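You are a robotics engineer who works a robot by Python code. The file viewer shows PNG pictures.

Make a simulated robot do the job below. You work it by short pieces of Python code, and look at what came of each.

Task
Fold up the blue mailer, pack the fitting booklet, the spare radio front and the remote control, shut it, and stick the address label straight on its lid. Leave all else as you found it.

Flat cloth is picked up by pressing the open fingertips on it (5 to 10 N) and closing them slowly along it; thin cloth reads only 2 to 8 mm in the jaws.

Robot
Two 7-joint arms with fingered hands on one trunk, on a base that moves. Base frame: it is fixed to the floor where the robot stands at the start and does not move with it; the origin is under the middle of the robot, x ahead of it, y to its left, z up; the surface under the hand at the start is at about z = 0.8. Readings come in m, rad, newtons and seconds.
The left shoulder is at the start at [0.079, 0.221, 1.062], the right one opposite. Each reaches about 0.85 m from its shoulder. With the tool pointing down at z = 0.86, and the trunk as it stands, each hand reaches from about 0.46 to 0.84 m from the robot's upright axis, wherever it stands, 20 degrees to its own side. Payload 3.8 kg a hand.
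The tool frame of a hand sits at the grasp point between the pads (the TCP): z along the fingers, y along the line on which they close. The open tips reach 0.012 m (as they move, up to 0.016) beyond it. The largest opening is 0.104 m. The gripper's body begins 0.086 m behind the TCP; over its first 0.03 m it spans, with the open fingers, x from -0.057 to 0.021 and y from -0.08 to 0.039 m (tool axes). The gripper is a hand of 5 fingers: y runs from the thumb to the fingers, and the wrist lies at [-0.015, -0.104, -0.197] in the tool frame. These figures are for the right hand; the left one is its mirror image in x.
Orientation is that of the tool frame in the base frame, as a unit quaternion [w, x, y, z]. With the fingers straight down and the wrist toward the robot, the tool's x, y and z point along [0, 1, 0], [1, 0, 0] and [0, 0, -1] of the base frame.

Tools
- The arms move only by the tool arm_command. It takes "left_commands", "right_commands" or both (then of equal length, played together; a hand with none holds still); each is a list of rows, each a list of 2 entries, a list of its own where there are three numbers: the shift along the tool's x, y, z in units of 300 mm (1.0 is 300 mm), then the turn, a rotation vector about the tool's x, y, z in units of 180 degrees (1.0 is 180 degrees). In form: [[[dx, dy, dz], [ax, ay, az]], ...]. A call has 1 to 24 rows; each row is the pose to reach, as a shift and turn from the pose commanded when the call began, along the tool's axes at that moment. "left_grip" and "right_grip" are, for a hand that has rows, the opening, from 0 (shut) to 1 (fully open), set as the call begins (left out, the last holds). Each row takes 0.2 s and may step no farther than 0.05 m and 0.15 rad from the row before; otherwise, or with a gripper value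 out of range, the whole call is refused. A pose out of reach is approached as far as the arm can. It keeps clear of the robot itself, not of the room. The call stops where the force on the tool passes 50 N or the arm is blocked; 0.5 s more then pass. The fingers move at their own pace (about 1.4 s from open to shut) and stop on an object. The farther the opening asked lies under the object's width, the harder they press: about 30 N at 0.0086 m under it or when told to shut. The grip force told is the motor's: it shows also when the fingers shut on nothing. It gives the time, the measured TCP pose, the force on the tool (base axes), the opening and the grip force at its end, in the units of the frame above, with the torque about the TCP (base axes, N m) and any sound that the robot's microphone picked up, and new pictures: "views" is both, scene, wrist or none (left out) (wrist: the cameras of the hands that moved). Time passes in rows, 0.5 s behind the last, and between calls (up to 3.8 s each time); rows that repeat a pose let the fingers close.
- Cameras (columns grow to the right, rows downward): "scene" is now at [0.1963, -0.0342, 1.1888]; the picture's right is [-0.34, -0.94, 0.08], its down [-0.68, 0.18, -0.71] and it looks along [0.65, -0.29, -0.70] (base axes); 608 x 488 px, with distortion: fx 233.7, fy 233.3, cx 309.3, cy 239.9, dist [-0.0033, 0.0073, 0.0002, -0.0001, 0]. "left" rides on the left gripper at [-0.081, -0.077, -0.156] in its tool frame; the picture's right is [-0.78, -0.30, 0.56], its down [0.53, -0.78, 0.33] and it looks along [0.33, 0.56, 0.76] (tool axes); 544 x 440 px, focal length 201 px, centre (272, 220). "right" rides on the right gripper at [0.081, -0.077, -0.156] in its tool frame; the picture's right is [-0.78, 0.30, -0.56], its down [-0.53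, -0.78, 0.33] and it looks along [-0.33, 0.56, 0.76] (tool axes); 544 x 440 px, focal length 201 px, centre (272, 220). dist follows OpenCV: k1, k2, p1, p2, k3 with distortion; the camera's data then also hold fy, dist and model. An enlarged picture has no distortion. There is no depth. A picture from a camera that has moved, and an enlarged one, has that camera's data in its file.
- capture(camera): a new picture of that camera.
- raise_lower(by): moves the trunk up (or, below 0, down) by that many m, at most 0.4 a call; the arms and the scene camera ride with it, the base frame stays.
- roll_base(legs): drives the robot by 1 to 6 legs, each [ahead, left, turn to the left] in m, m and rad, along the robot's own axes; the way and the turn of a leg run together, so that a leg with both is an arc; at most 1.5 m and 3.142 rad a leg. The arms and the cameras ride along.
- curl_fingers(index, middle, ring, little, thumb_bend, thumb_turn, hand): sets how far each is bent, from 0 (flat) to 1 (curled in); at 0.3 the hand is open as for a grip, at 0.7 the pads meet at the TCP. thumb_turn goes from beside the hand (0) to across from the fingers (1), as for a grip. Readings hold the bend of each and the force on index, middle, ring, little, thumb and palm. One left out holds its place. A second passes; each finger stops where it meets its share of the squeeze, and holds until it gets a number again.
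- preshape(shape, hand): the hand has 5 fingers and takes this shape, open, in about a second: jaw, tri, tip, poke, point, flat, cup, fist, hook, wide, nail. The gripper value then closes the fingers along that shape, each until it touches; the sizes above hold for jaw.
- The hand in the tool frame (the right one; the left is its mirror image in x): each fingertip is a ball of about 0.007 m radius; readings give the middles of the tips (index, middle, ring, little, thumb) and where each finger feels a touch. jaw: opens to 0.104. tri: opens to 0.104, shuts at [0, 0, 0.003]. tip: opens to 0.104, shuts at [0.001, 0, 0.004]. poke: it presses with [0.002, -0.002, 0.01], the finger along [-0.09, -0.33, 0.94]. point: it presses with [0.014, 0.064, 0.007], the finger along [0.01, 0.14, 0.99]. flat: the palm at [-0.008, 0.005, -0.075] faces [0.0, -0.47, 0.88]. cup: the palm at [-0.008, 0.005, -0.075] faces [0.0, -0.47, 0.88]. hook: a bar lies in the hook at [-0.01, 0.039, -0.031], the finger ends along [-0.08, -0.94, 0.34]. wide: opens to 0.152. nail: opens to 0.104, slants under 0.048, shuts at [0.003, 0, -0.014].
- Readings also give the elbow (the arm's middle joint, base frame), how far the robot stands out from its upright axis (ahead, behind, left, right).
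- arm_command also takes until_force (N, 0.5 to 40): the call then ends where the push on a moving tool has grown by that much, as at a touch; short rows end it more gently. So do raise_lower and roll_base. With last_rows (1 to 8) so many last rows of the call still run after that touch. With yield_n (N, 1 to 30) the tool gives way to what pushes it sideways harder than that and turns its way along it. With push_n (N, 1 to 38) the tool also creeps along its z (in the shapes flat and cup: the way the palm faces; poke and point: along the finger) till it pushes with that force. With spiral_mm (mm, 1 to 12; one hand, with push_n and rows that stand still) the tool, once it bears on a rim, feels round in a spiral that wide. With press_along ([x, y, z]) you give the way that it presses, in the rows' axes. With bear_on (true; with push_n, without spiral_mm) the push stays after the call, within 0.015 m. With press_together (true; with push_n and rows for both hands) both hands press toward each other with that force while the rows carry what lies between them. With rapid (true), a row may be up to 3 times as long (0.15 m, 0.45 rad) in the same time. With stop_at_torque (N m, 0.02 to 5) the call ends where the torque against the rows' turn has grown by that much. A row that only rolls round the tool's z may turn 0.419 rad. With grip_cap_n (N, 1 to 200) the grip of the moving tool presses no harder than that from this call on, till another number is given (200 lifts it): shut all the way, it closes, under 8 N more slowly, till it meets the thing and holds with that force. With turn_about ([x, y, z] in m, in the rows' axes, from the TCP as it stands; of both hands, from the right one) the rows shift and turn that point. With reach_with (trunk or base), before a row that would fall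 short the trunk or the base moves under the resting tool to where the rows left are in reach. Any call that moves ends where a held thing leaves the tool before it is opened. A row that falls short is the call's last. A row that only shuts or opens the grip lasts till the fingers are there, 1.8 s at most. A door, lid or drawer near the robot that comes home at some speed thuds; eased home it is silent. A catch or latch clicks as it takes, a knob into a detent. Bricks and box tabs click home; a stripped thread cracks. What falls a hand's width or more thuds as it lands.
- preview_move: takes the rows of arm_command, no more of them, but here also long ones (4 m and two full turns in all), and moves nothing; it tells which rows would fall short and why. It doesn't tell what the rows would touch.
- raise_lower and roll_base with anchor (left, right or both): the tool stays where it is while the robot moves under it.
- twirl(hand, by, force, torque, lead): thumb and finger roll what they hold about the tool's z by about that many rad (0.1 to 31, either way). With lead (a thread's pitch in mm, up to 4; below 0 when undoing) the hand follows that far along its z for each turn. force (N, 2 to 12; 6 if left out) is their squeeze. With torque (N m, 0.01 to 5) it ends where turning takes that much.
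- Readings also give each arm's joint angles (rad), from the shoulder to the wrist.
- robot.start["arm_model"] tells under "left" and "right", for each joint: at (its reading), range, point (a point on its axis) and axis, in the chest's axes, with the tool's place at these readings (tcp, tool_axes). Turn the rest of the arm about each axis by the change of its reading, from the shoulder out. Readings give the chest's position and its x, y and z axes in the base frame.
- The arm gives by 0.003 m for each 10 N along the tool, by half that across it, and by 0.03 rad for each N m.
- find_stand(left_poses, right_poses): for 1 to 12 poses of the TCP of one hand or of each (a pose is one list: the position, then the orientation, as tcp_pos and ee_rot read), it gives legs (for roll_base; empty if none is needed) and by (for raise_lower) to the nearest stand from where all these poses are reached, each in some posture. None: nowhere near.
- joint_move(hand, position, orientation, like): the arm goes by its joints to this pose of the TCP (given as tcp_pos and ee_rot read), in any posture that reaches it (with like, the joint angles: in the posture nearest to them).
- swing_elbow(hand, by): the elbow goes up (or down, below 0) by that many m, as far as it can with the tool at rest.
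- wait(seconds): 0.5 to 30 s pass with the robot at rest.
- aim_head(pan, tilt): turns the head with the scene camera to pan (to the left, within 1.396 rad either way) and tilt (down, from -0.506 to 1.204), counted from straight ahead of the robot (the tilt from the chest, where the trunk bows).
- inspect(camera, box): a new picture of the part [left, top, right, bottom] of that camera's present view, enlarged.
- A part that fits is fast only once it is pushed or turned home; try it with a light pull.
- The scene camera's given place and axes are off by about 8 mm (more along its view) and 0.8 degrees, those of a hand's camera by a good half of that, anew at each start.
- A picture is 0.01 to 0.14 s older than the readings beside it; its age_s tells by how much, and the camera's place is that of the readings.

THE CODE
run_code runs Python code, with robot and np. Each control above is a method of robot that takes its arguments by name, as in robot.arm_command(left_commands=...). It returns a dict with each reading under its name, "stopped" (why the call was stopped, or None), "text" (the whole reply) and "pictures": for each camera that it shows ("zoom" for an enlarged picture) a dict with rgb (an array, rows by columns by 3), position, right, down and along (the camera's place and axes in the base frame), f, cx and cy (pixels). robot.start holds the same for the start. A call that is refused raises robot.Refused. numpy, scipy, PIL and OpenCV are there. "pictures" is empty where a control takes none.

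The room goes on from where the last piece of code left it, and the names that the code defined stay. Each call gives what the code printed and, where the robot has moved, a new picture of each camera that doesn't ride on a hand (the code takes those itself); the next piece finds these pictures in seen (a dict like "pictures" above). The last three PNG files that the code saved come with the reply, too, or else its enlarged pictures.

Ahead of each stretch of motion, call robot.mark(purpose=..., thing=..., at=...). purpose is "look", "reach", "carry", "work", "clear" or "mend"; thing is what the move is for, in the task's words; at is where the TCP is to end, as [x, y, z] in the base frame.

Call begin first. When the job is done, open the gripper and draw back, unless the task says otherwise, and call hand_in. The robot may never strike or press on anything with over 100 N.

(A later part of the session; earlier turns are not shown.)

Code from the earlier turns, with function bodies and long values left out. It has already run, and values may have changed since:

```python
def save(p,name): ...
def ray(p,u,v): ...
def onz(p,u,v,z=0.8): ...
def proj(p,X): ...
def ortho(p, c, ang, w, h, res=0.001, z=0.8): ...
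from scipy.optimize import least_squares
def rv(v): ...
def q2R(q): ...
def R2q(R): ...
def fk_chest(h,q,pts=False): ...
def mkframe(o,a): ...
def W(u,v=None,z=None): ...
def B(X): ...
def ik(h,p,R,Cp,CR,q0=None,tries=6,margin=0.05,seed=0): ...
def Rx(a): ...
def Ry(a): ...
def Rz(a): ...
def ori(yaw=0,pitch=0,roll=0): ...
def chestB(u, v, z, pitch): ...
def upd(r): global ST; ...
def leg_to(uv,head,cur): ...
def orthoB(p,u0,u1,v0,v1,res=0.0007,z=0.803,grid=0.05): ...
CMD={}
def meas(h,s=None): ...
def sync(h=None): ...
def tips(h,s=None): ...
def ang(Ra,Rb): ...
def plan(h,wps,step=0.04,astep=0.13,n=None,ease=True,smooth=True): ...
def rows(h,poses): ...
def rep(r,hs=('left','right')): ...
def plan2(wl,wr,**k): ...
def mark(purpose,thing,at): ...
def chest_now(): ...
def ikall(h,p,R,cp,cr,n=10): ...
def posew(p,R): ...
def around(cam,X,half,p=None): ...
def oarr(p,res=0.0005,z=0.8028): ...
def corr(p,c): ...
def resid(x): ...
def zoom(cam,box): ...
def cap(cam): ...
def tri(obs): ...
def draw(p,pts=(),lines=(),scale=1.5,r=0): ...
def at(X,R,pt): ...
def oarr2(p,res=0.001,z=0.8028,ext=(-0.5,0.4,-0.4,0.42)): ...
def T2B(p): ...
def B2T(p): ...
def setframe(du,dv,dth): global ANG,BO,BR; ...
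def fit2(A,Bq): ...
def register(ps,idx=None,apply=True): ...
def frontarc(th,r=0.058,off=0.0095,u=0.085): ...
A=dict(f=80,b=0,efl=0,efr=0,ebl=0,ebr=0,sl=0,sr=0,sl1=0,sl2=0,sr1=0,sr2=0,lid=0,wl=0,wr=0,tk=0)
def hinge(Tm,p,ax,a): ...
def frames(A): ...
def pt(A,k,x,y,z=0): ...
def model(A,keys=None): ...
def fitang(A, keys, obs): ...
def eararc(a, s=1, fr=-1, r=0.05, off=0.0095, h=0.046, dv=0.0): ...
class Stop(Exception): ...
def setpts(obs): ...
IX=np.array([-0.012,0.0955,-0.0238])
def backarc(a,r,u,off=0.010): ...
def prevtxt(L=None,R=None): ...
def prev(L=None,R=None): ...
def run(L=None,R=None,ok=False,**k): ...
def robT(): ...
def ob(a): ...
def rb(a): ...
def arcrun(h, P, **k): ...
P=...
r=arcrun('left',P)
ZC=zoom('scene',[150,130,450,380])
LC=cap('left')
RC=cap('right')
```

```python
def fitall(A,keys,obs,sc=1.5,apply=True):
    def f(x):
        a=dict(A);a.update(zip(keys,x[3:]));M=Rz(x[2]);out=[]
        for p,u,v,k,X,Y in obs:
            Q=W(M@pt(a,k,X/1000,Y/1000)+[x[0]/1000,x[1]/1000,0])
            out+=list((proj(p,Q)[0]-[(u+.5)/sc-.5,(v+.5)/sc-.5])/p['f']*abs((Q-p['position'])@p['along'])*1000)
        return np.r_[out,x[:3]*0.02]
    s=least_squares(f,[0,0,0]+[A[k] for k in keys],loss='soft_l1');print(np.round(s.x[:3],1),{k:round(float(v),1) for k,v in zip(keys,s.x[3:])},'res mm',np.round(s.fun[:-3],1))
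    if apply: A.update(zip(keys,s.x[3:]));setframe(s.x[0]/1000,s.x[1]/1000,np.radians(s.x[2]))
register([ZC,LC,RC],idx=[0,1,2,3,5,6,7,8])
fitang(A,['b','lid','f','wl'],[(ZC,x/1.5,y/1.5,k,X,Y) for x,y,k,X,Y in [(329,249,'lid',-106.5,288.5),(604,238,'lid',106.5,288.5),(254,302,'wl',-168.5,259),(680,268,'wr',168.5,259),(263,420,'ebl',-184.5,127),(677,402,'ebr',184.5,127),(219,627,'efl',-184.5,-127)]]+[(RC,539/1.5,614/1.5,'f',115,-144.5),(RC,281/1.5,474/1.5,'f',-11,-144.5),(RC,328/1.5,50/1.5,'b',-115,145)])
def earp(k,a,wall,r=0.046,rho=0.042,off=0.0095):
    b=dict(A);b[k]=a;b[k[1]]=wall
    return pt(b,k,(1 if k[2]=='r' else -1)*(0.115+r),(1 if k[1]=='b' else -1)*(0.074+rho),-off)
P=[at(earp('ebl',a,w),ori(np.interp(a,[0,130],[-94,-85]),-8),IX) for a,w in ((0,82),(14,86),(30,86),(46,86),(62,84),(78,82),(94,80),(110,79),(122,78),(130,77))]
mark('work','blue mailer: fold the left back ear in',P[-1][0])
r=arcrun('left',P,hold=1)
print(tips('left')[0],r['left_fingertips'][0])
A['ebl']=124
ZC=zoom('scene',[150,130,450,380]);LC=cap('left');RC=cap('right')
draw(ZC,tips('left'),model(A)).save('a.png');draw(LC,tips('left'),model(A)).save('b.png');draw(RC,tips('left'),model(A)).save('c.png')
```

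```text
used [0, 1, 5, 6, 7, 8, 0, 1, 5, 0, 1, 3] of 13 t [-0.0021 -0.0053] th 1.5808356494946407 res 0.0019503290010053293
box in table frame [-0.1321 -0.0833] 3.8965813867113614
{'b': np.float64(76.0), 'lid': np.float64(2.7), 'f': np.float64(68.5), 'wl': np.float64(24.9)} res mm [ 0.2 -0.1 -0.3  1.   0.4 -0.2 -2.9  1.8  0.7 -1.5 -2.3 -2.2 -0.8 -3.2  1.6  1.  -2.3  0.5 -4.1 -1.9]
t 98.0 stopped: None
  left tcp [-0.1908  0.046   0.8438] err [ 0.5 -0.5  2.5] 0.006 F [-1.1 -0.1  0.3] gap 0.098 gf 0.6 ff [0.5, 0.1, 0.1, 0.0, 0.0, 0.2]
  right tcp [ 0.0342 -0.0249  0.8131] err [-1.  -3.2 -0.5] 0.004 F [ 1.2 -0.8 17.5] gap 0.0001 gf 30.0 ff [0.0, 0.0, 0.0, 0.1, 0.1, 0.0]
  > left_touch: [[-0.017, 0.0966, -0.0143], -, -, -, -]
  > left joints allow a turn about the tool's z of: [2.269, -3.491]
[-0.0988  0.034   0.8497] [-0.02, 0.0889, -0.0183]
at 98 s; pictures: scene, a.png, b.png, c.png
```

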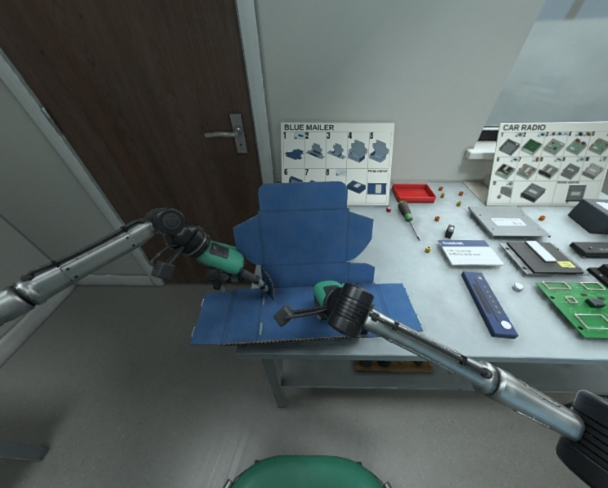

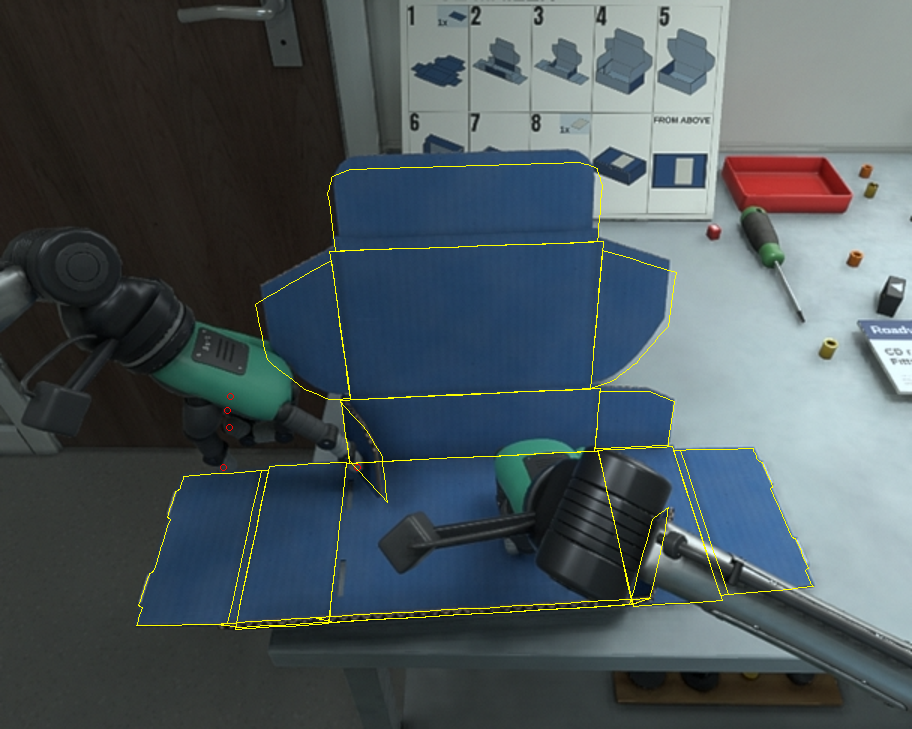

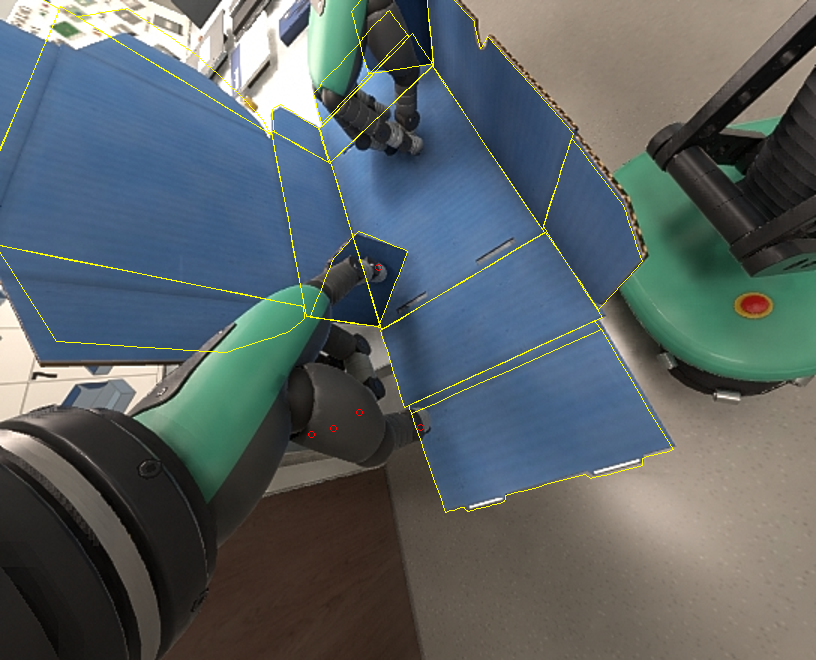

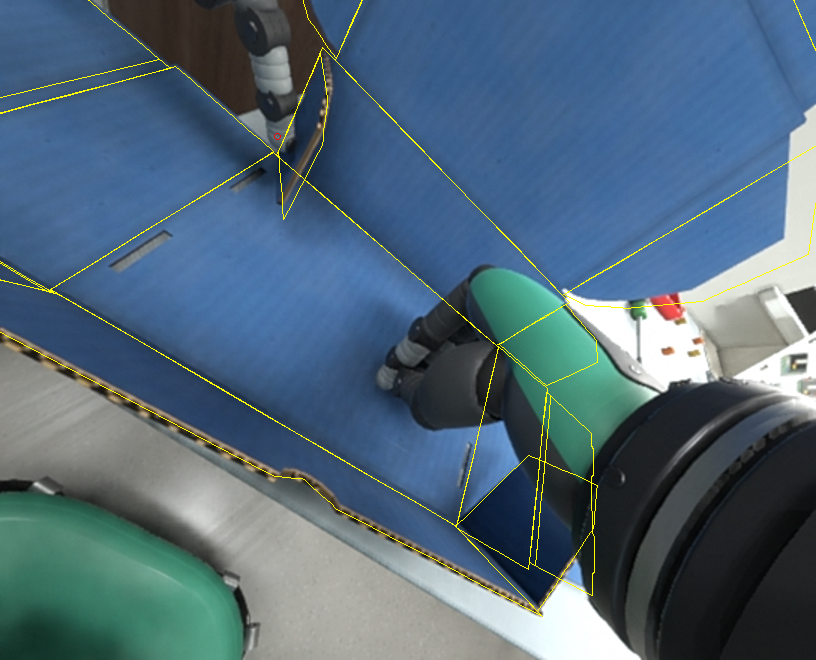

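```python
Rl=ori(-80,-8)
P1=plan('left',[at(earp('ebl',85,76),ori(-85,-8),IX),at((-0.16,0.02,0.853),Rl,IX),at((-0.198,-0.06,0.85),Rl,IX),at((-0.2,-0.102,0.844),Rl,IX),at(earp('efl',-8,68),Rl,IX)],step=0.03)
P2=[at(earp('efl',a,w),ori(np.interp(a,[0,130],[-80,-88]),-8),IX) for a,w in ((2,73),(16,78),(30,79),(46,79),(62,77),(78,74),(94,72),(110,70),(122,68),(132,66))]
mark('work','blue mailer: fold the left front ear in',P2[-1][0])
r=arcrun('left',P1+P2,hold=1)
print(tips('left')[0],r['left_fingertips'][0])
A['ebl']=74;A['efl']=124
ZC=zoom('scene',[150,130,450,380]);LC=cap('left');RC=cap('right')
draw(ZC,tips('left'),model(A)).save('a.png');draw(LC,tips('left'),model(A)).save('b.png');draw(RC,tips('left'),model(A)).save('c.png')
```

```text
t 102.8 stopped: None
  left tcp [-0.1882 -0.0448  0.8475] err [1.3 0.6 1.5] 0.008 F [-0.1 -0.1  0.9] gap 0.1101 gf 0.1 ff [0.9, 0.0, 0.1, 0.1, 0.0, 0.1]
  right tcp [ 0.0341 -0.0248  0.8131] err [-1.1 -3.1 -0.5] 0.004 F [ 0.9 -0.5 17.1] gap 0.0001 gf 30.0 ff [0.0, 0.1, 0.0, 0.1, 0.1, 0.0]
  > left_touch: [[-0.0143, 0.1083, -0.0303], -, -, -, -]
  > left joints allow a turn about the tool's z of: [2.793, -2.094]
[-0.0849 -0.0522  0.8625] [-0.0108, 0.1, -0.0291]
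at 103 s; pictures: scene, a.png, b.png, c.png
```

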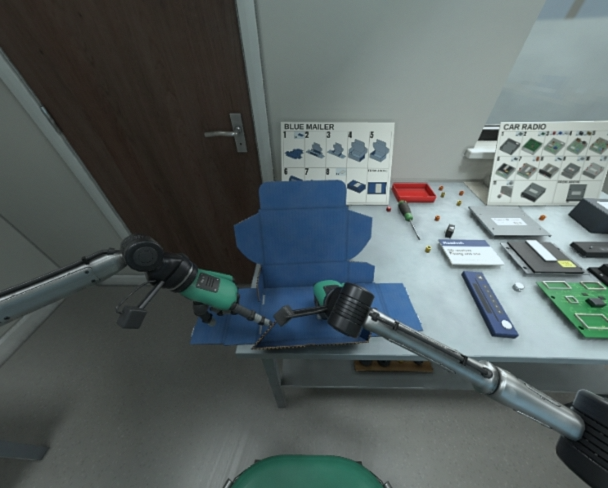

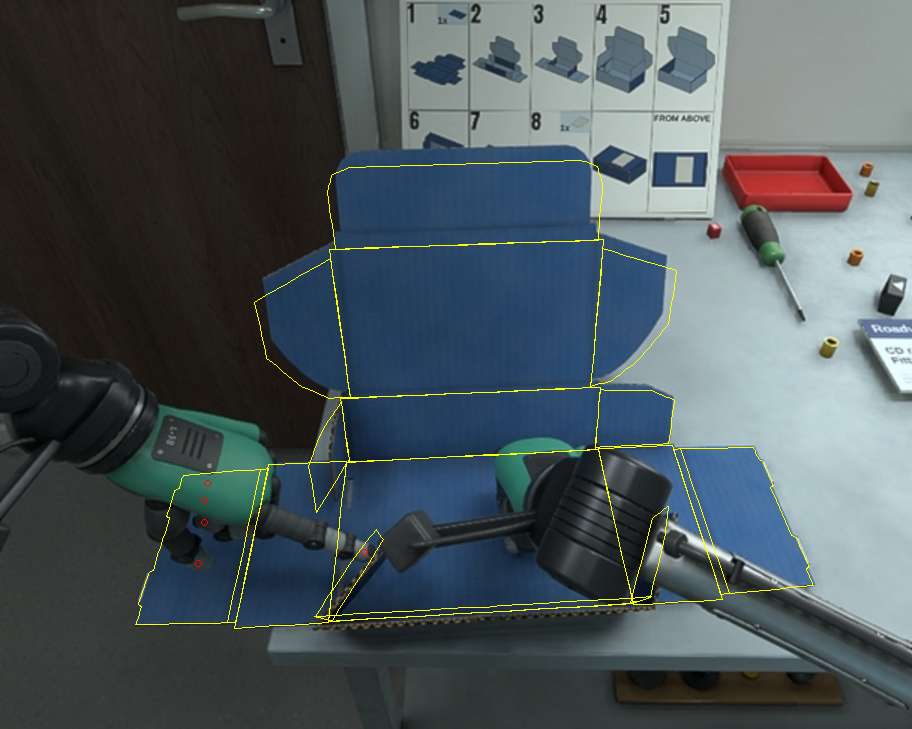

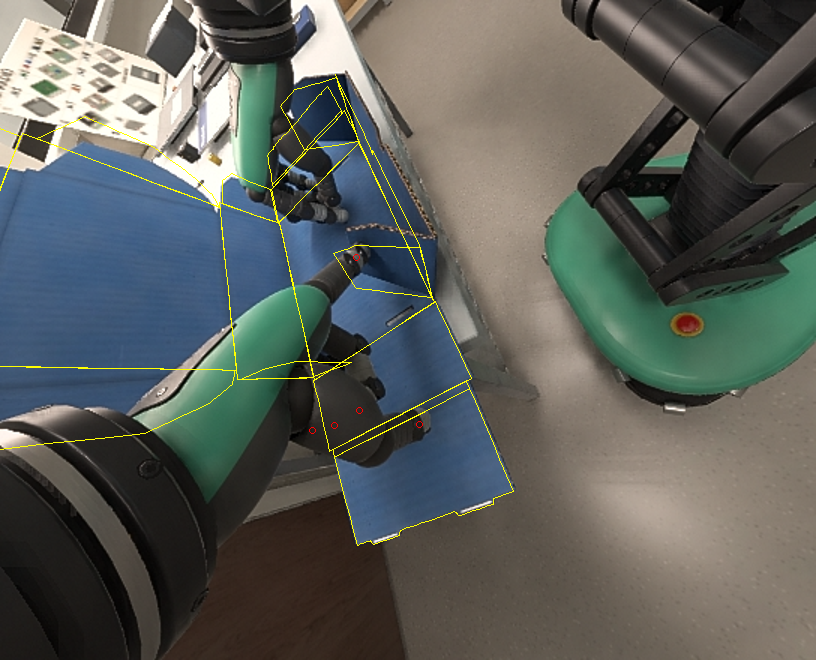

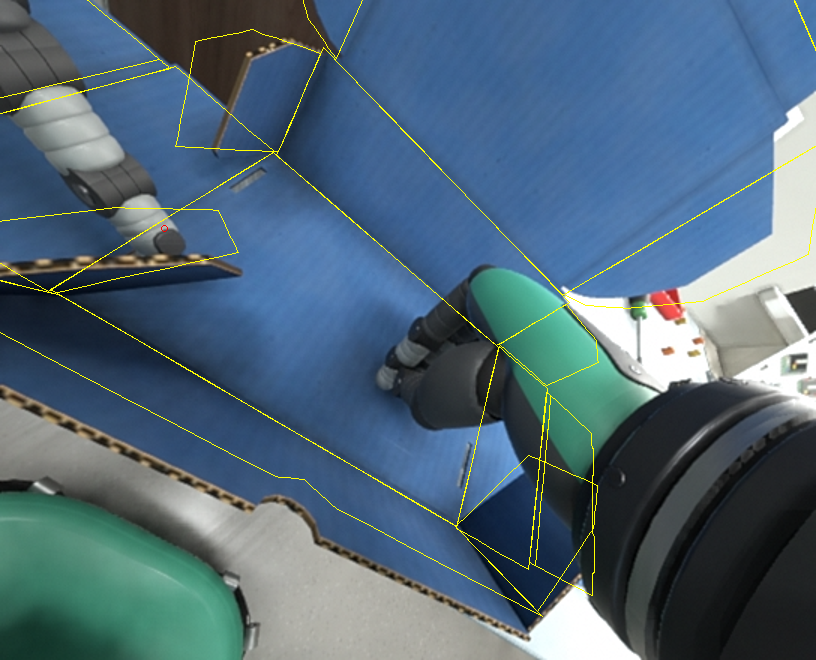

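```python
mark('reach','blue mailer: left side wall',(-0.28,-0.03,0.725))
P1=plan('left',[at((-0.14,-0.052,0.86),ori(-85,-6),IX),at((-0.25,-0.035,0.868),ori(-72,14),IX),at((-0.305,-0.03,0.84),ori(-62,36),IX)],step=0.035)
r=arcrun('left',P1)
r=upd(robot.preshape(shape='jaw',hand='left'));print(r['left_fingertips'],tips('left'))
A['efl']=90;A['ebl']=88;A['b']=72
ZC=zoom('scene',[150,130,450,380]);LC=cap('left');RC=cap('right');register([ZC,LC,RC],idx=[0,1,2,3,5,6,7,8])
draw(ZC,tips('left'),model(A)).save('a.png');draw(LC,tips('left'),model(A)).save('b.png');draw(RC,tips('left'),model(A)).save('c.png')
```

```text
t 106.2 stopped: None
  left tcp [-0.366  -0.0505  0.765 ] err [ 0.5 -1.3  0.4] 0.006 F [-0.2 -0.4 -0.7] gap 0.1078 gf 0.1 ff [0.0, 0.1, 0.0, 0.0, 0.0, 0.1]
  right tcp [ 0.0341 -0.0248  0.8131] err [-1.1 -3.1 -0.5] 0.004 F [ 0.3 -0.4 17.1] gap 0.0001 gf 29.9 ff [0.0, 0.1, 0.0, 0.0, 0.1, 0.0]
  > left joints allow a turn about the tool's z of: [1.571, -1.396]
[[-0.0057, 0.0601, 0.0027], [0.0108, 0.0495, 0.0038], [0.0281, 0.0479, 0.0029], [0.0431, 0.0472, -0.0145], [0.0002, -0.059, 0.0026]] [[-0.3191 -0.0321  0.7981]
 [-0.3339 -0.0212  0.791 ]
 [-0.3436 -0.0068  0.7909]
 [-0.3601  0.0013  0.8046]
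 [-0.4071 -0.0719  0.7282]]
used [5, 6, 7, 8, 0, 1, 3] of 8 t [-0.0006  0.0005] th 0.10605423211348913 res 0.0016535619745730655
box in table frame [-0.1327 -0.0829] 4.002635618824849
at 107 s; pictures: scene, a.png, b.png, c.png
```

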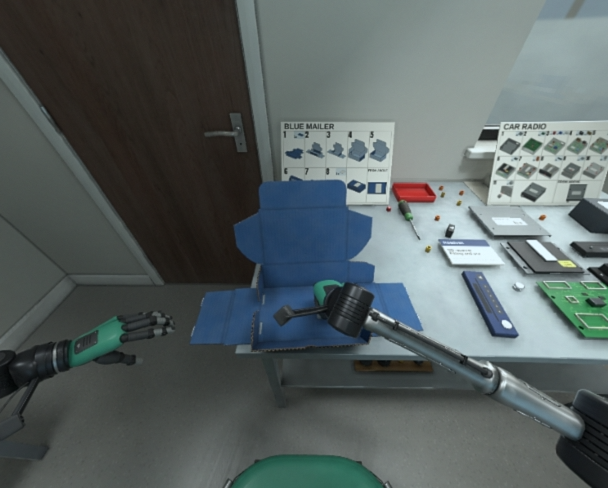

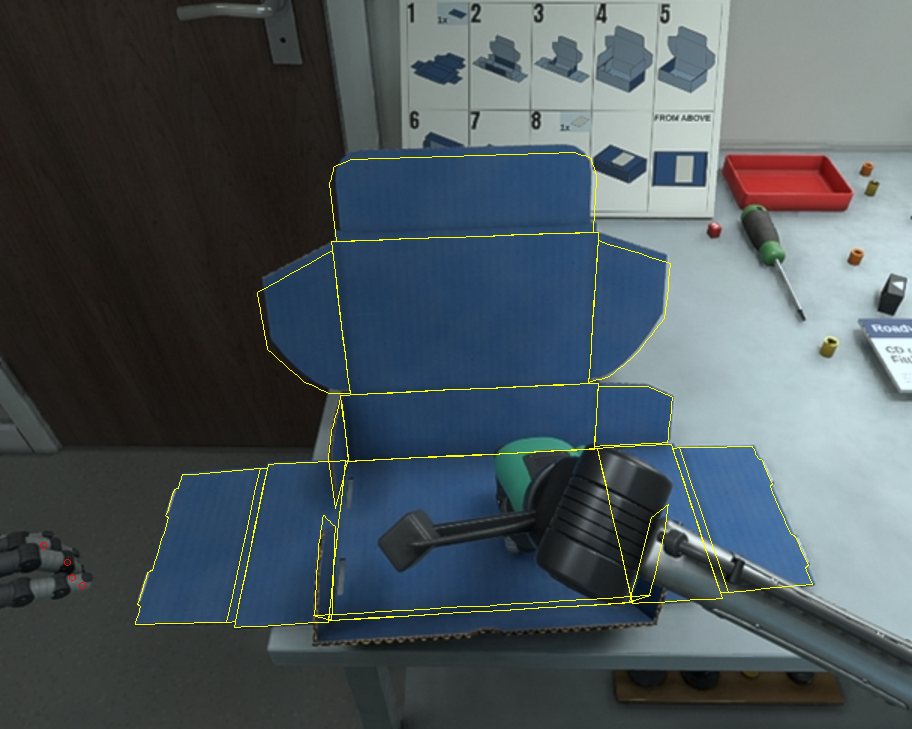

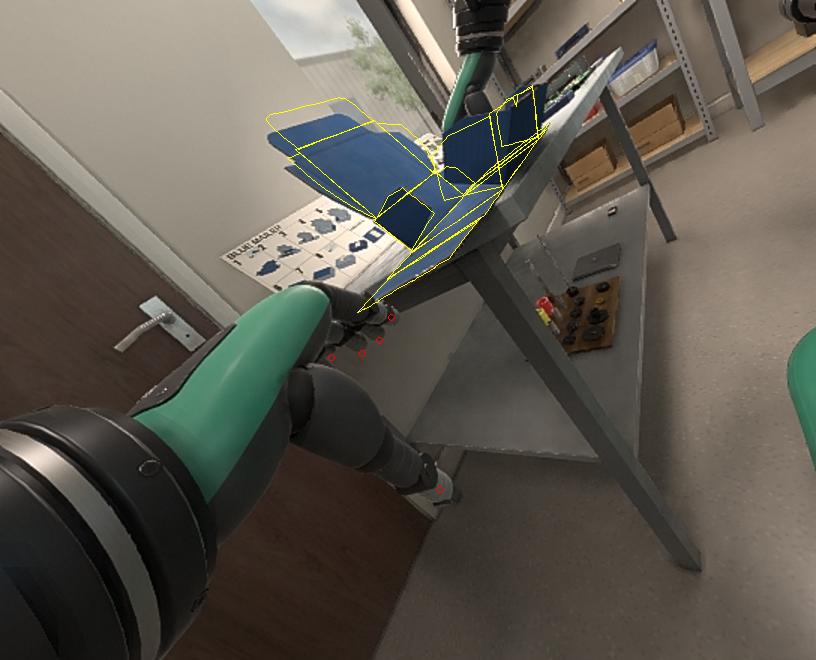

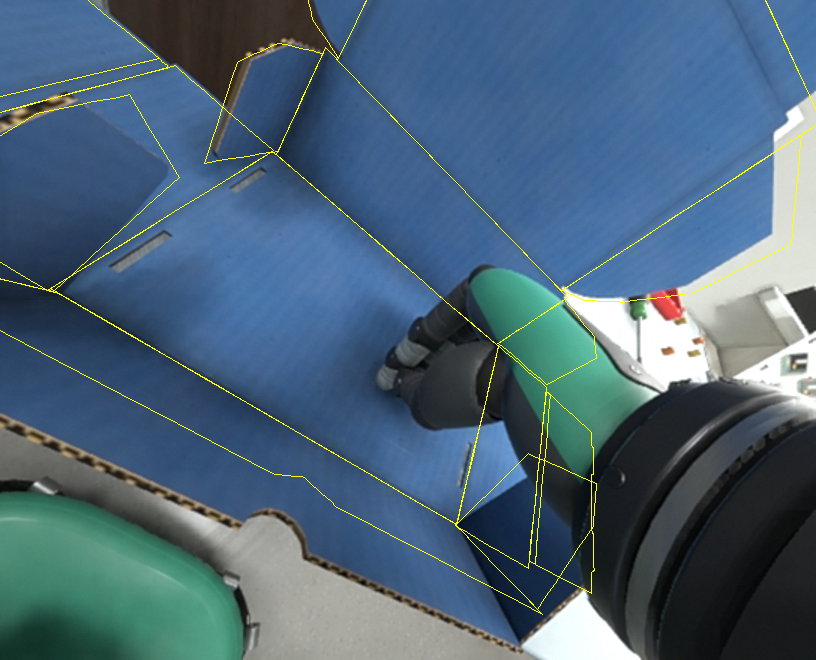

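```python
fitang(A,['f','efl','b','ebl'],[(RC,x/1.5,y/1.5,k,X,Y) for x,y,k,X,Y in [(521,650,'f',115,-144.5),(241,524,'f',-11,-144.5),(307,556,'f',11,-144.5),(168,170,'efl',-184.5,-77),(80,97,'efl',-184.5,-127),(216,153,'ebl',-184.5,77),(248,56,'ebl',-184.5,127),(328,46,'b',-115,145)]]+[(ZC,314/1.5,643/1.5,'f',-115,-144.5),(ZC,667/1.5,254/1.5,'wr',168.5,259)])
sync()
FM=np.array([0,0.0585,0.003])
Rh=ori(3,-22)
mark('mend','blue mailer: hold base and front wall',at((0.033,-0.025,0.811),Rh,FM)[0])
p,R=CMD['right']
r=run(R=plan('right',[(p+[0,0,0.03],R),(p+[0,0,0.075],ori(4,-8))],n=4),rg=0.12,ok=True)
r=run(R=plan('right',[at((0.033,-0.02,0.872),Rh,FM)],n=4),rg=1.0,hold=2)
print(tips('right'))
r=run(R=plan('right',[at((0.033,-0.025,0.8135),Rh,FM)],step=0.02))
print(tips('right'))
RC=cap('right');draw(RC,tips('right'),model(A)).save('c.png');LC=cap('left');draw(around('left',(0,-0.07,0.85),70),tips('right'),model(A)).save('b.png')
```

```text
{'f': np.float64(55.5), 'efl': np.float64(93.2), 'b': np.float64(67.4), 'ebl': np.float64(89.5)} res mm [ 0.7  0.9 -0.8 -0.3 -1.2 -1.4  2.3 -0.6 -1.1 -0.3 -2.9  2.2  2.  -1.1  0.7  2.9 -0.9 -1.1 -1.5  3.1]
t 108.8 stopped: None
  left tcp [-0.3668 -0.0486  0.7654] err [-1.1  1.7  0.4] 0.003 F [ 0.4 -0.3 -0.3] gap 0.1042 gf 0.0 ff [0.0, 0.1, 0.0, 0.1, 0.0, 0.0]
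  right tcp [ 0.0353 -0.0257  0.8773] err [  0.7  -0.4 -10.8] 0.012 F [-1.   0.2  0.5] gap 0.0112 gf 0.0 ff [0.0, 0.1, 0.1, 0.1, 0.0, 0.0]
  > right joints allow a turn about the tool's z of: [0.524, -3.84]
t 110.1 stopped: None
  left tcp [-0.3668 -0.0484  0.7651] err [-1.1  1.9  0.1] 0.003 F [ 0.9 -0.2 -0.1] gap 0.1042 gf 0.1 ff [0.0, 0.1, 0.0, 0.0, 0.0, 0.0]
  right tcp [ 0.0373 -0.0721  0.8867] err [  1.5   1.  -10. ] 0.012 F [-0.2 -0.7 -0.4] gap 0.0982 gf 0.0 ff [0.0, 0.0, 0.1, 0.0, 0.1, 0.0]
  > right joints allow a turn about the tool's z of: [2.269, -3.665]
[[ 0.0292 -0.0244  0.8623]
 [ 0.0464 -0.0173  0.8606]
 [ 0.0628 -0.0163  0.8645]
 [ 0.0779 -0.0134  0.8825]
 [ 0.0396 -0.1274  0.907 ]]
t 111.5 stopped: None
  left tcp [-0.3668 -0.0492  0.7653] err [-1.1  1.1  0.3] 0.0 F [0.4 0.2 0.4] gap 0.1042 gf 0.1 ff [0.0, 0.1, 0.0, 0.1, 0.0, 0.0]
  right tcp [ 0.0374 -0.0754  0.8355] err [ 1.6  2.7 -2.7] 0.019 F [ 0.8  1.4 12.7] gap 0.0972 gf 0.0 ff [0.0, 12.5, 0.1, 0.1, 0.0, 0.0]
  > right_touch: [-, [-0.0076, 0.0598, 0.0106], -, -, -]
  > right joints allow a turn about the tool's z of: [2.094, -3.665]
[[ 0.0293 -0.0271  0.8124]
 [ 0.0457 -0.0213  0.8119]
 [ 0.0629 -0.0189  0.8135]
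 [ 0.0774 -0.0165  0.8322]
 [ 0.0402 -0.1328  0.8554]]
at 112 s; pictures: scene, c.png, b.png
```

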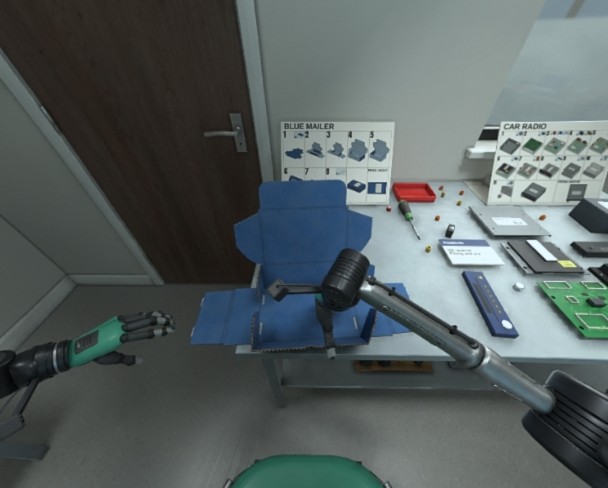

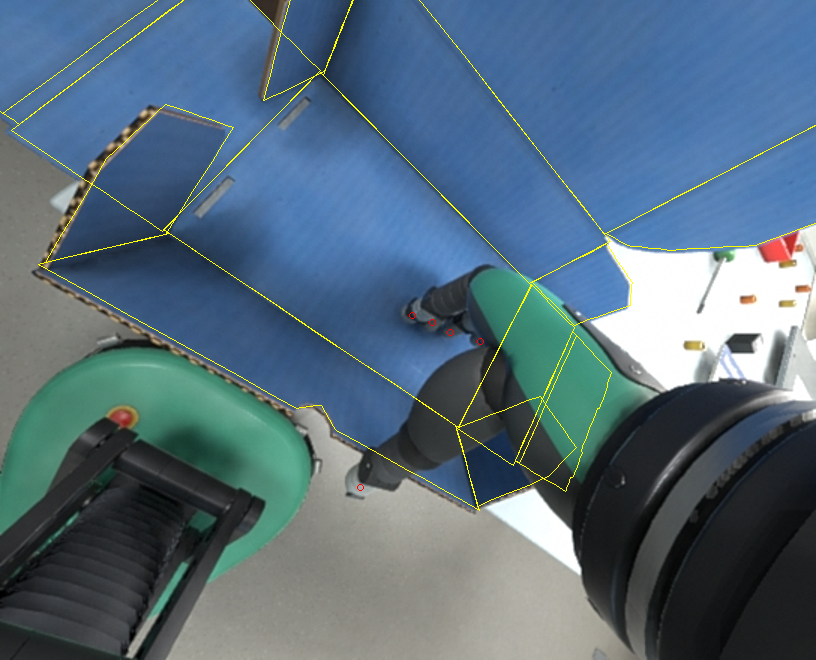

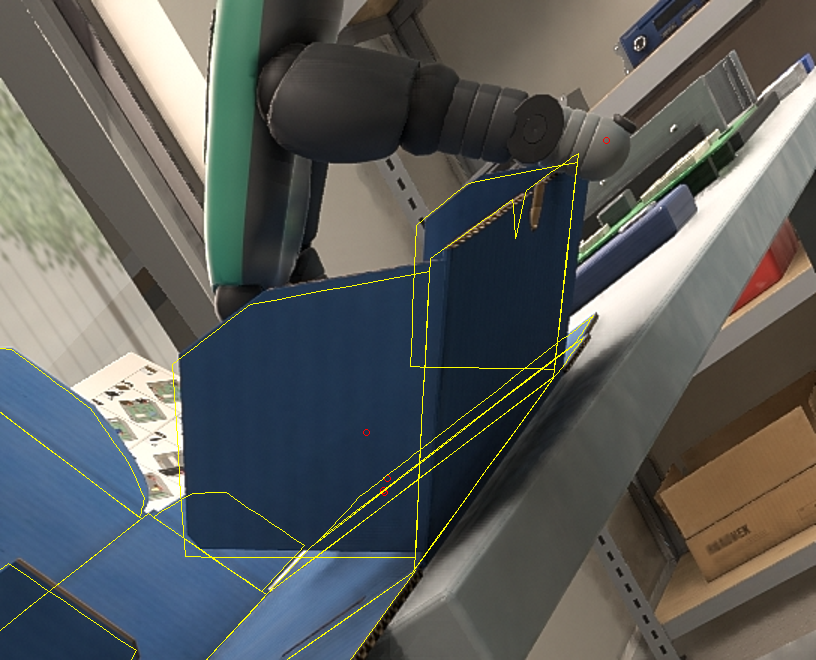

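```python
mark('work','blue mailer: hold the front wall upright',meas('right')[0])
r=upd(robot.curl_fingers(thumb_bend=0.68,hand='right'));sync();rep(r,['right']);print(tips('right'),r['right_bend'])
def down(h): return [float(x) for x in CMD[h][1].T@np.array([0,0,-1.])]
r=run(R=[CMD['right']]*4,push_n=18,bear_on=True,press_along=down('right'))
print(tips('right'),r['right_bend'])
A['f']=86
RC=cap('right');draw(RC,tips('right'),model(A)).save('c.png');LC=cap('left');draw(around('left',(0,-0.0,0.85),100),tips('right'),model(A)).save('b.png')
```

```text
t 113.6 stopped: None
  right tcp [ 0.0359 -0.0776  0.8353] err [0. 0. 0.] 0.0 F [ 0.9 -6.5 15. ] gap 0.0354 gf 12.6 ff [0.0, 15.5, 0.0, 0.0, 9.2, 0.0]
  > right_touch: [-, [-0.0082, 0.0676, 0.0108], -, -, [0.0072, 0.0089, -0.0014]]
[[ 0.0277 -0.029   0.8127]
 [ 0.0443 -0.0174  0.8105]
 [ 0.0612 -0.0207  0.814 ]
 [ 0.0755 -0.0183  0.8341]
 [ 0.0283 -0.0735  0.8339]] [0.33, 0.27, 0.3, 0.33, 0.81, 0.99]
t 114.6 stopped: None
  left tcp [-0.3655 -0.0498  0.7649] err [ 0.1  0.1 -0.1] 0.003 F [-0.6 -0.6  0.5] gap 0.1042 gf 0.2 ff [0.1, 0.1, 0.0, 0.0, 0.0, 0.1]
  right tcp [ 0.0358 -0.0773  0.8349] err [-0.1  0.3 -0.4] 0.007 F [ 0.6 -7.1 18. ] gap 0.0356 gf 13.6 ff [0.1, 16.7, 0.1, 0.0, 9.6, 0.0]
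  > right_touch: [-, [-0.0081, 0.0678, 0.0106], -, -, [0.0066, 0.0095, -0.0019]]
  > right joints allow a turn about the tool's z of: [2.094, -3.665]
[[ 0.0276 -0.0285  0.8127]
 [ 0.0435 -0.0174  0.8103]
 [ 0.0611 -0.0203  0.814 ]
 [ 0.0756 -0.0174  0.8338]
 [ 0.0282 -0.0732  0.8336]] [0.33, 0.27, 0.3, 0.33, 0.81, 0.99]
at 115 s; pictures: scene, c.png, b.png
```

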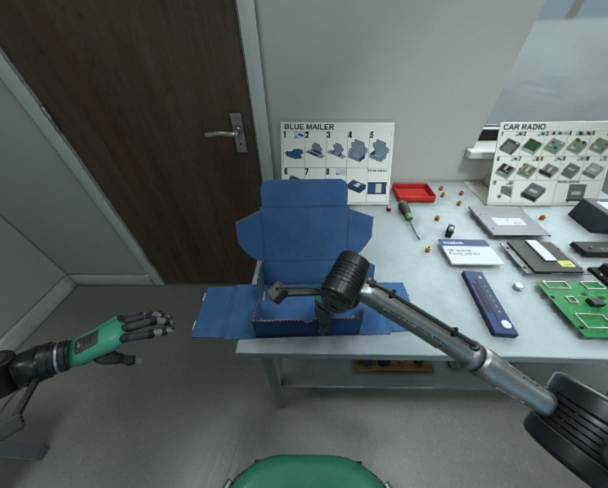

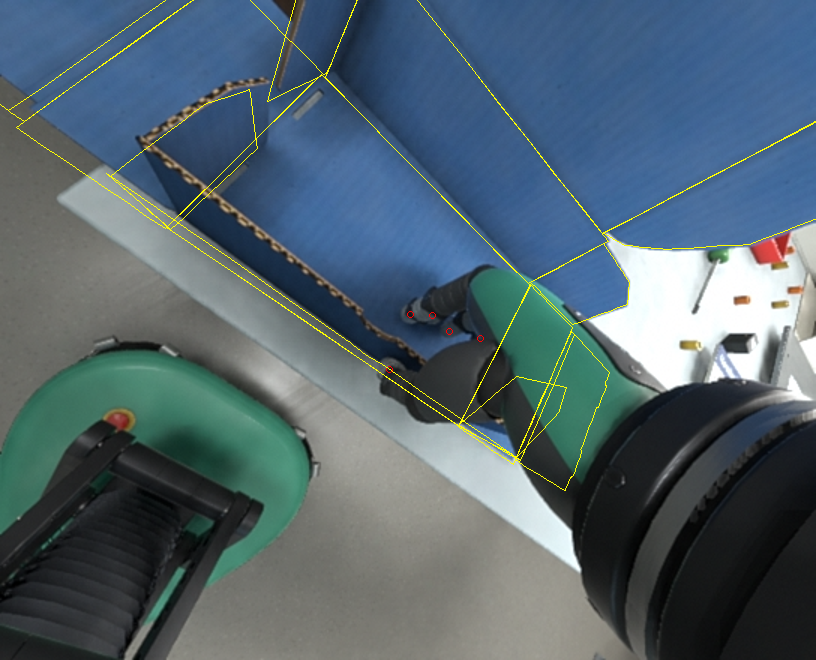

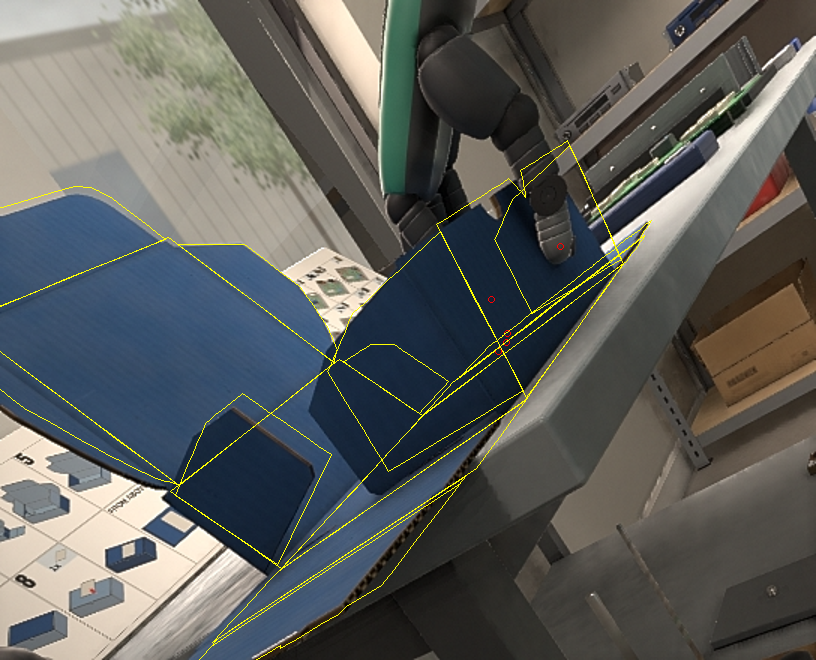

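```python
ZC=zoom('scene',[170,160,440,370])
register([ZC,RC],idx=[0,1,2,3,5,6,7,8])
ZR_=zoom('right',[60,10,330,260])
draw(ZC,tips('right'),model(A)).save('a.png');draw(ZR_,tips('right'),model(A)).save('b.png')
fitang(A,['f','efl'],[(RC,x/1.5,y/1.5,k,X,Y) for x,y,k,X,Y in [(139,141,'f',-115,-144.5),(268,78,'efl',-184.5,-127),(226,83,'efl',-161,-139),(361,311,'f',-11,-144.5),(391,338,'f',11,-144.5)]])
print(tips('right'))
```

```text
used [5, 8, 0] of 3 t [-0.0007  0.0074] th -1.4085504632267625 res 0.0013546853760288719
box in table frame [-0.1339 -0.0755] 2.594085155598087
{'f': np.float64(91.1), 'efl': np.float64(92.2)} res mm [-2.3 -2.3 -0.8 -0.5  2.  -0.1  0.1  1.1  2.5  1.3]
[[ 0.0292 -0.0353  0.8127]
 [ 0.0447 -0.0237  0.8103]
 [ 0.0625 -0.0262  0.814 ]
 [ 0.0768 -0.0229  0.8338]
 [ 0.0308 -0.0799  0.8336]]
at 115 s; pictures: a.png, b.png
```

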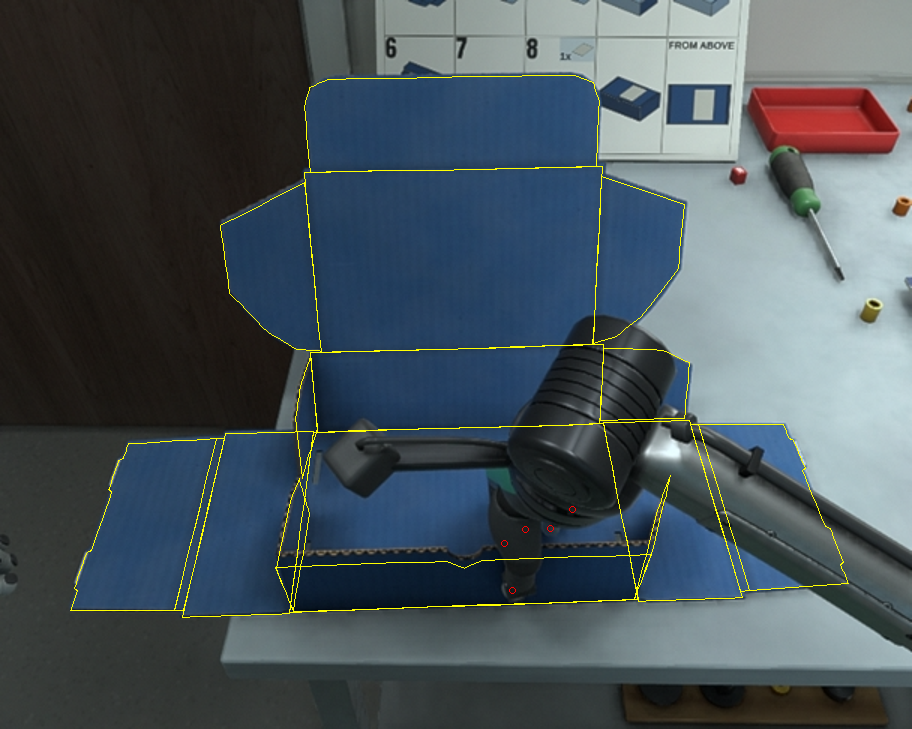

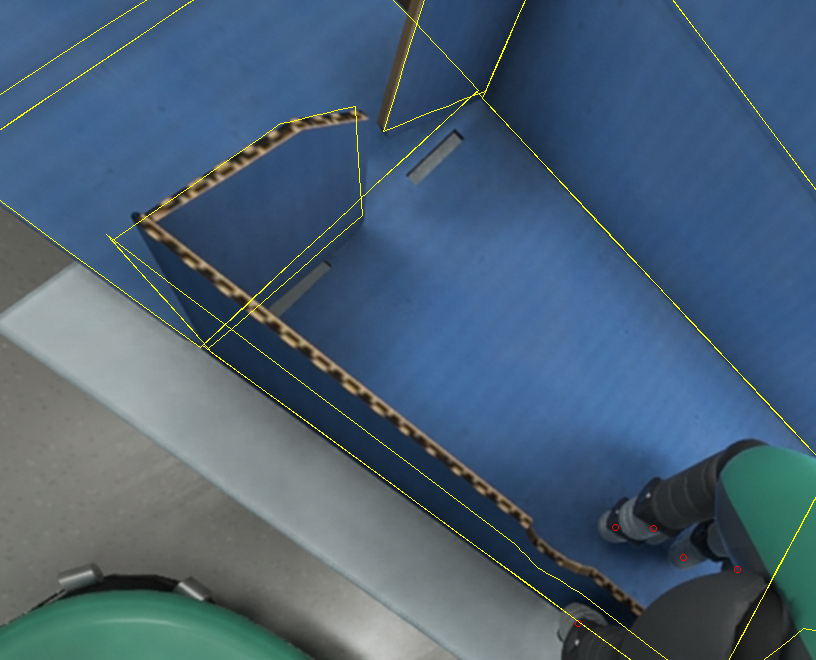

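```python
p,R=CMD['right']
r=run(R=[(p+[0,-0.002,0],R)]+[(p+[0,-0.0035,0],R)]*2,push_n=18,bear_on=True,press_along=down('right'))
print(tips('right')[[1,4]])
def sidep(k,al,ph,rho=0.05,v=-0.006,off=0.0095):
    b=dict(A);b[k]=al;b[k+'1']=ph/2;b[k+'2']=ph/2
    return pt(b,k+'2',(1 if k[1]=='r' else -1)*(0.1955+rho),v,-off)
sync('left')
R0=ori(-63,48)
P1=plan('left',[at((-0.285,-0.018,0.778),R0,FM),at((-0.24,-0.008,0.765),R0,FM)],step=0.025)
seq=[(-5,-3,48,-63),(3,3,48,-64),(12,10,48,-67),(22,17,47,-71),(33,25,46,-75),(44,30,45,-80),(55,32,43,-84),(66,33,41,-87),(77,34,39,-90),(86,36,37,-90)]
P2=[at(sidep('sl',al,ph,0.046),ori(y,pi),FM) for al,ph,pi,y in seq]
for p_,R_ in P2: print(p_+R_@FM,p_+R_@np.array([0,-0.059,0.002]))
mark('work','blue mailer: fold the left side wall up',P2[-1][0])
r=arcrun('left',P1+P2,hold=1)
print(tips('left'))
A['sl']=86;A['sl1']=18;A['sl2']=18;A['f']=89
ZC=zoom('scene',[170,160,440,370]);RC=cap('right');LC=cap('left')
draw(ZC,tips('left'),model(A)).save('a.png');draw(LC,tips('left'),model(A)).save('b.png');draw(RC,tips('left'),model(A)).save('c.png')
```

```text
t 115.4 stopped: None
  left tcp [-0.3633 -0.0661  0.7649] err [ 0.1  0.2 -0.1] 0.003 F [-0.8 -0.2  0.4] gap 0.1042 gf 0.2 ff [0.0, 0.1, 0.0, 0.0, 0.1, 0.0]
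  right tcp [ 0.0387 -0.0868  0.8355] err [0.2 0.4 0.6] 0.003 F [ 0.9 -4.9 16.7] gap 0.034 gf 12.4 ff [0.0, 16.5, 0.0, 0.0, 7.7, 0.1]
  > right_touch: [-, [-0.0084, 0.0701, 0.0082], -, -, [0.0069, 0.0111, -0.0025]]
  > right joints allow a turn about the tool's z of: [2.094, -3.665]
[[ 0.045  -0.0242  0.8112]
 [ 0.032  -0.0822  0.8344]]
[-0.2394 -0.006   0.7787] [-0.3101 -0.042   0.692 ]
[-0.2421 -0.006   0.801 ] [-0.3135 -0.0408  0.7143]
[-0.2399 -0.006   0.8265] [-0.3129 -0.037   0.7398]
[-0.2312 -0.006   0.8529] [-0.3076 -0.0323  0.7676]
[-0.2145 -0.006   0.8787] [-0.2941 -0.0273  0.7949]
[-0.1942 -0.006   0.8979] [-0.2768 -0.0206  0.8155]
[-0.1727 -0.006   0.9111] [-0.2589 -0.0151  0.8317]
[-0.1499 -0.006   0.9196] [-0.2391 -0.0107  0.8433]
[-0.1259 -0.006   0.9234] [-0.2178 -0.006   0.8502]
[-0.1051 -0.006   0.9226] [-0.1995 -0.006   0.8527]
t 119.3 stopped: None
  left tcp [-0.1543 -0.0069  0.8922] err [-0.8 -0.9  2.4] 0.009 F [-1.4 -0.6  0.1] gap 0.1032 gf 0.0 ff [0.1, 2.0, 0.0, 0.1, 0.0, 0.0]
  right tcp [ 0.0385 -0.087   0.8353] err [-0.3 -0.2 -0.2] 0.0 F [ 1.2 -4.7 19.9] gap 0.0342 gf 12.9 ff [0.0, 17.5, 0.1, 0.0, 8.1, 0.0]
  > left_touch: [-, [0.0088, 0.0604, 0.012], -, -, -]
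  > right_touch: [-, [-0.0081, 0.0707, 0.0093], -, -, [0.0073, 0.0113, -0.0034]]
  > left joints allow a turn about the tool's z of: [1.92, -3.84]
[[-0.1058 -0.0128  0.9251]
 [-0.1066  0.0027  0.9232]
 [-0.1063  0.0196  0.928 ]
 [-0.1206  0.0359  0.9407]
 [-0.1997 -0.0064  0.8544]]
at 119 s; pictures: scene, a.png, b.png, c.png
```

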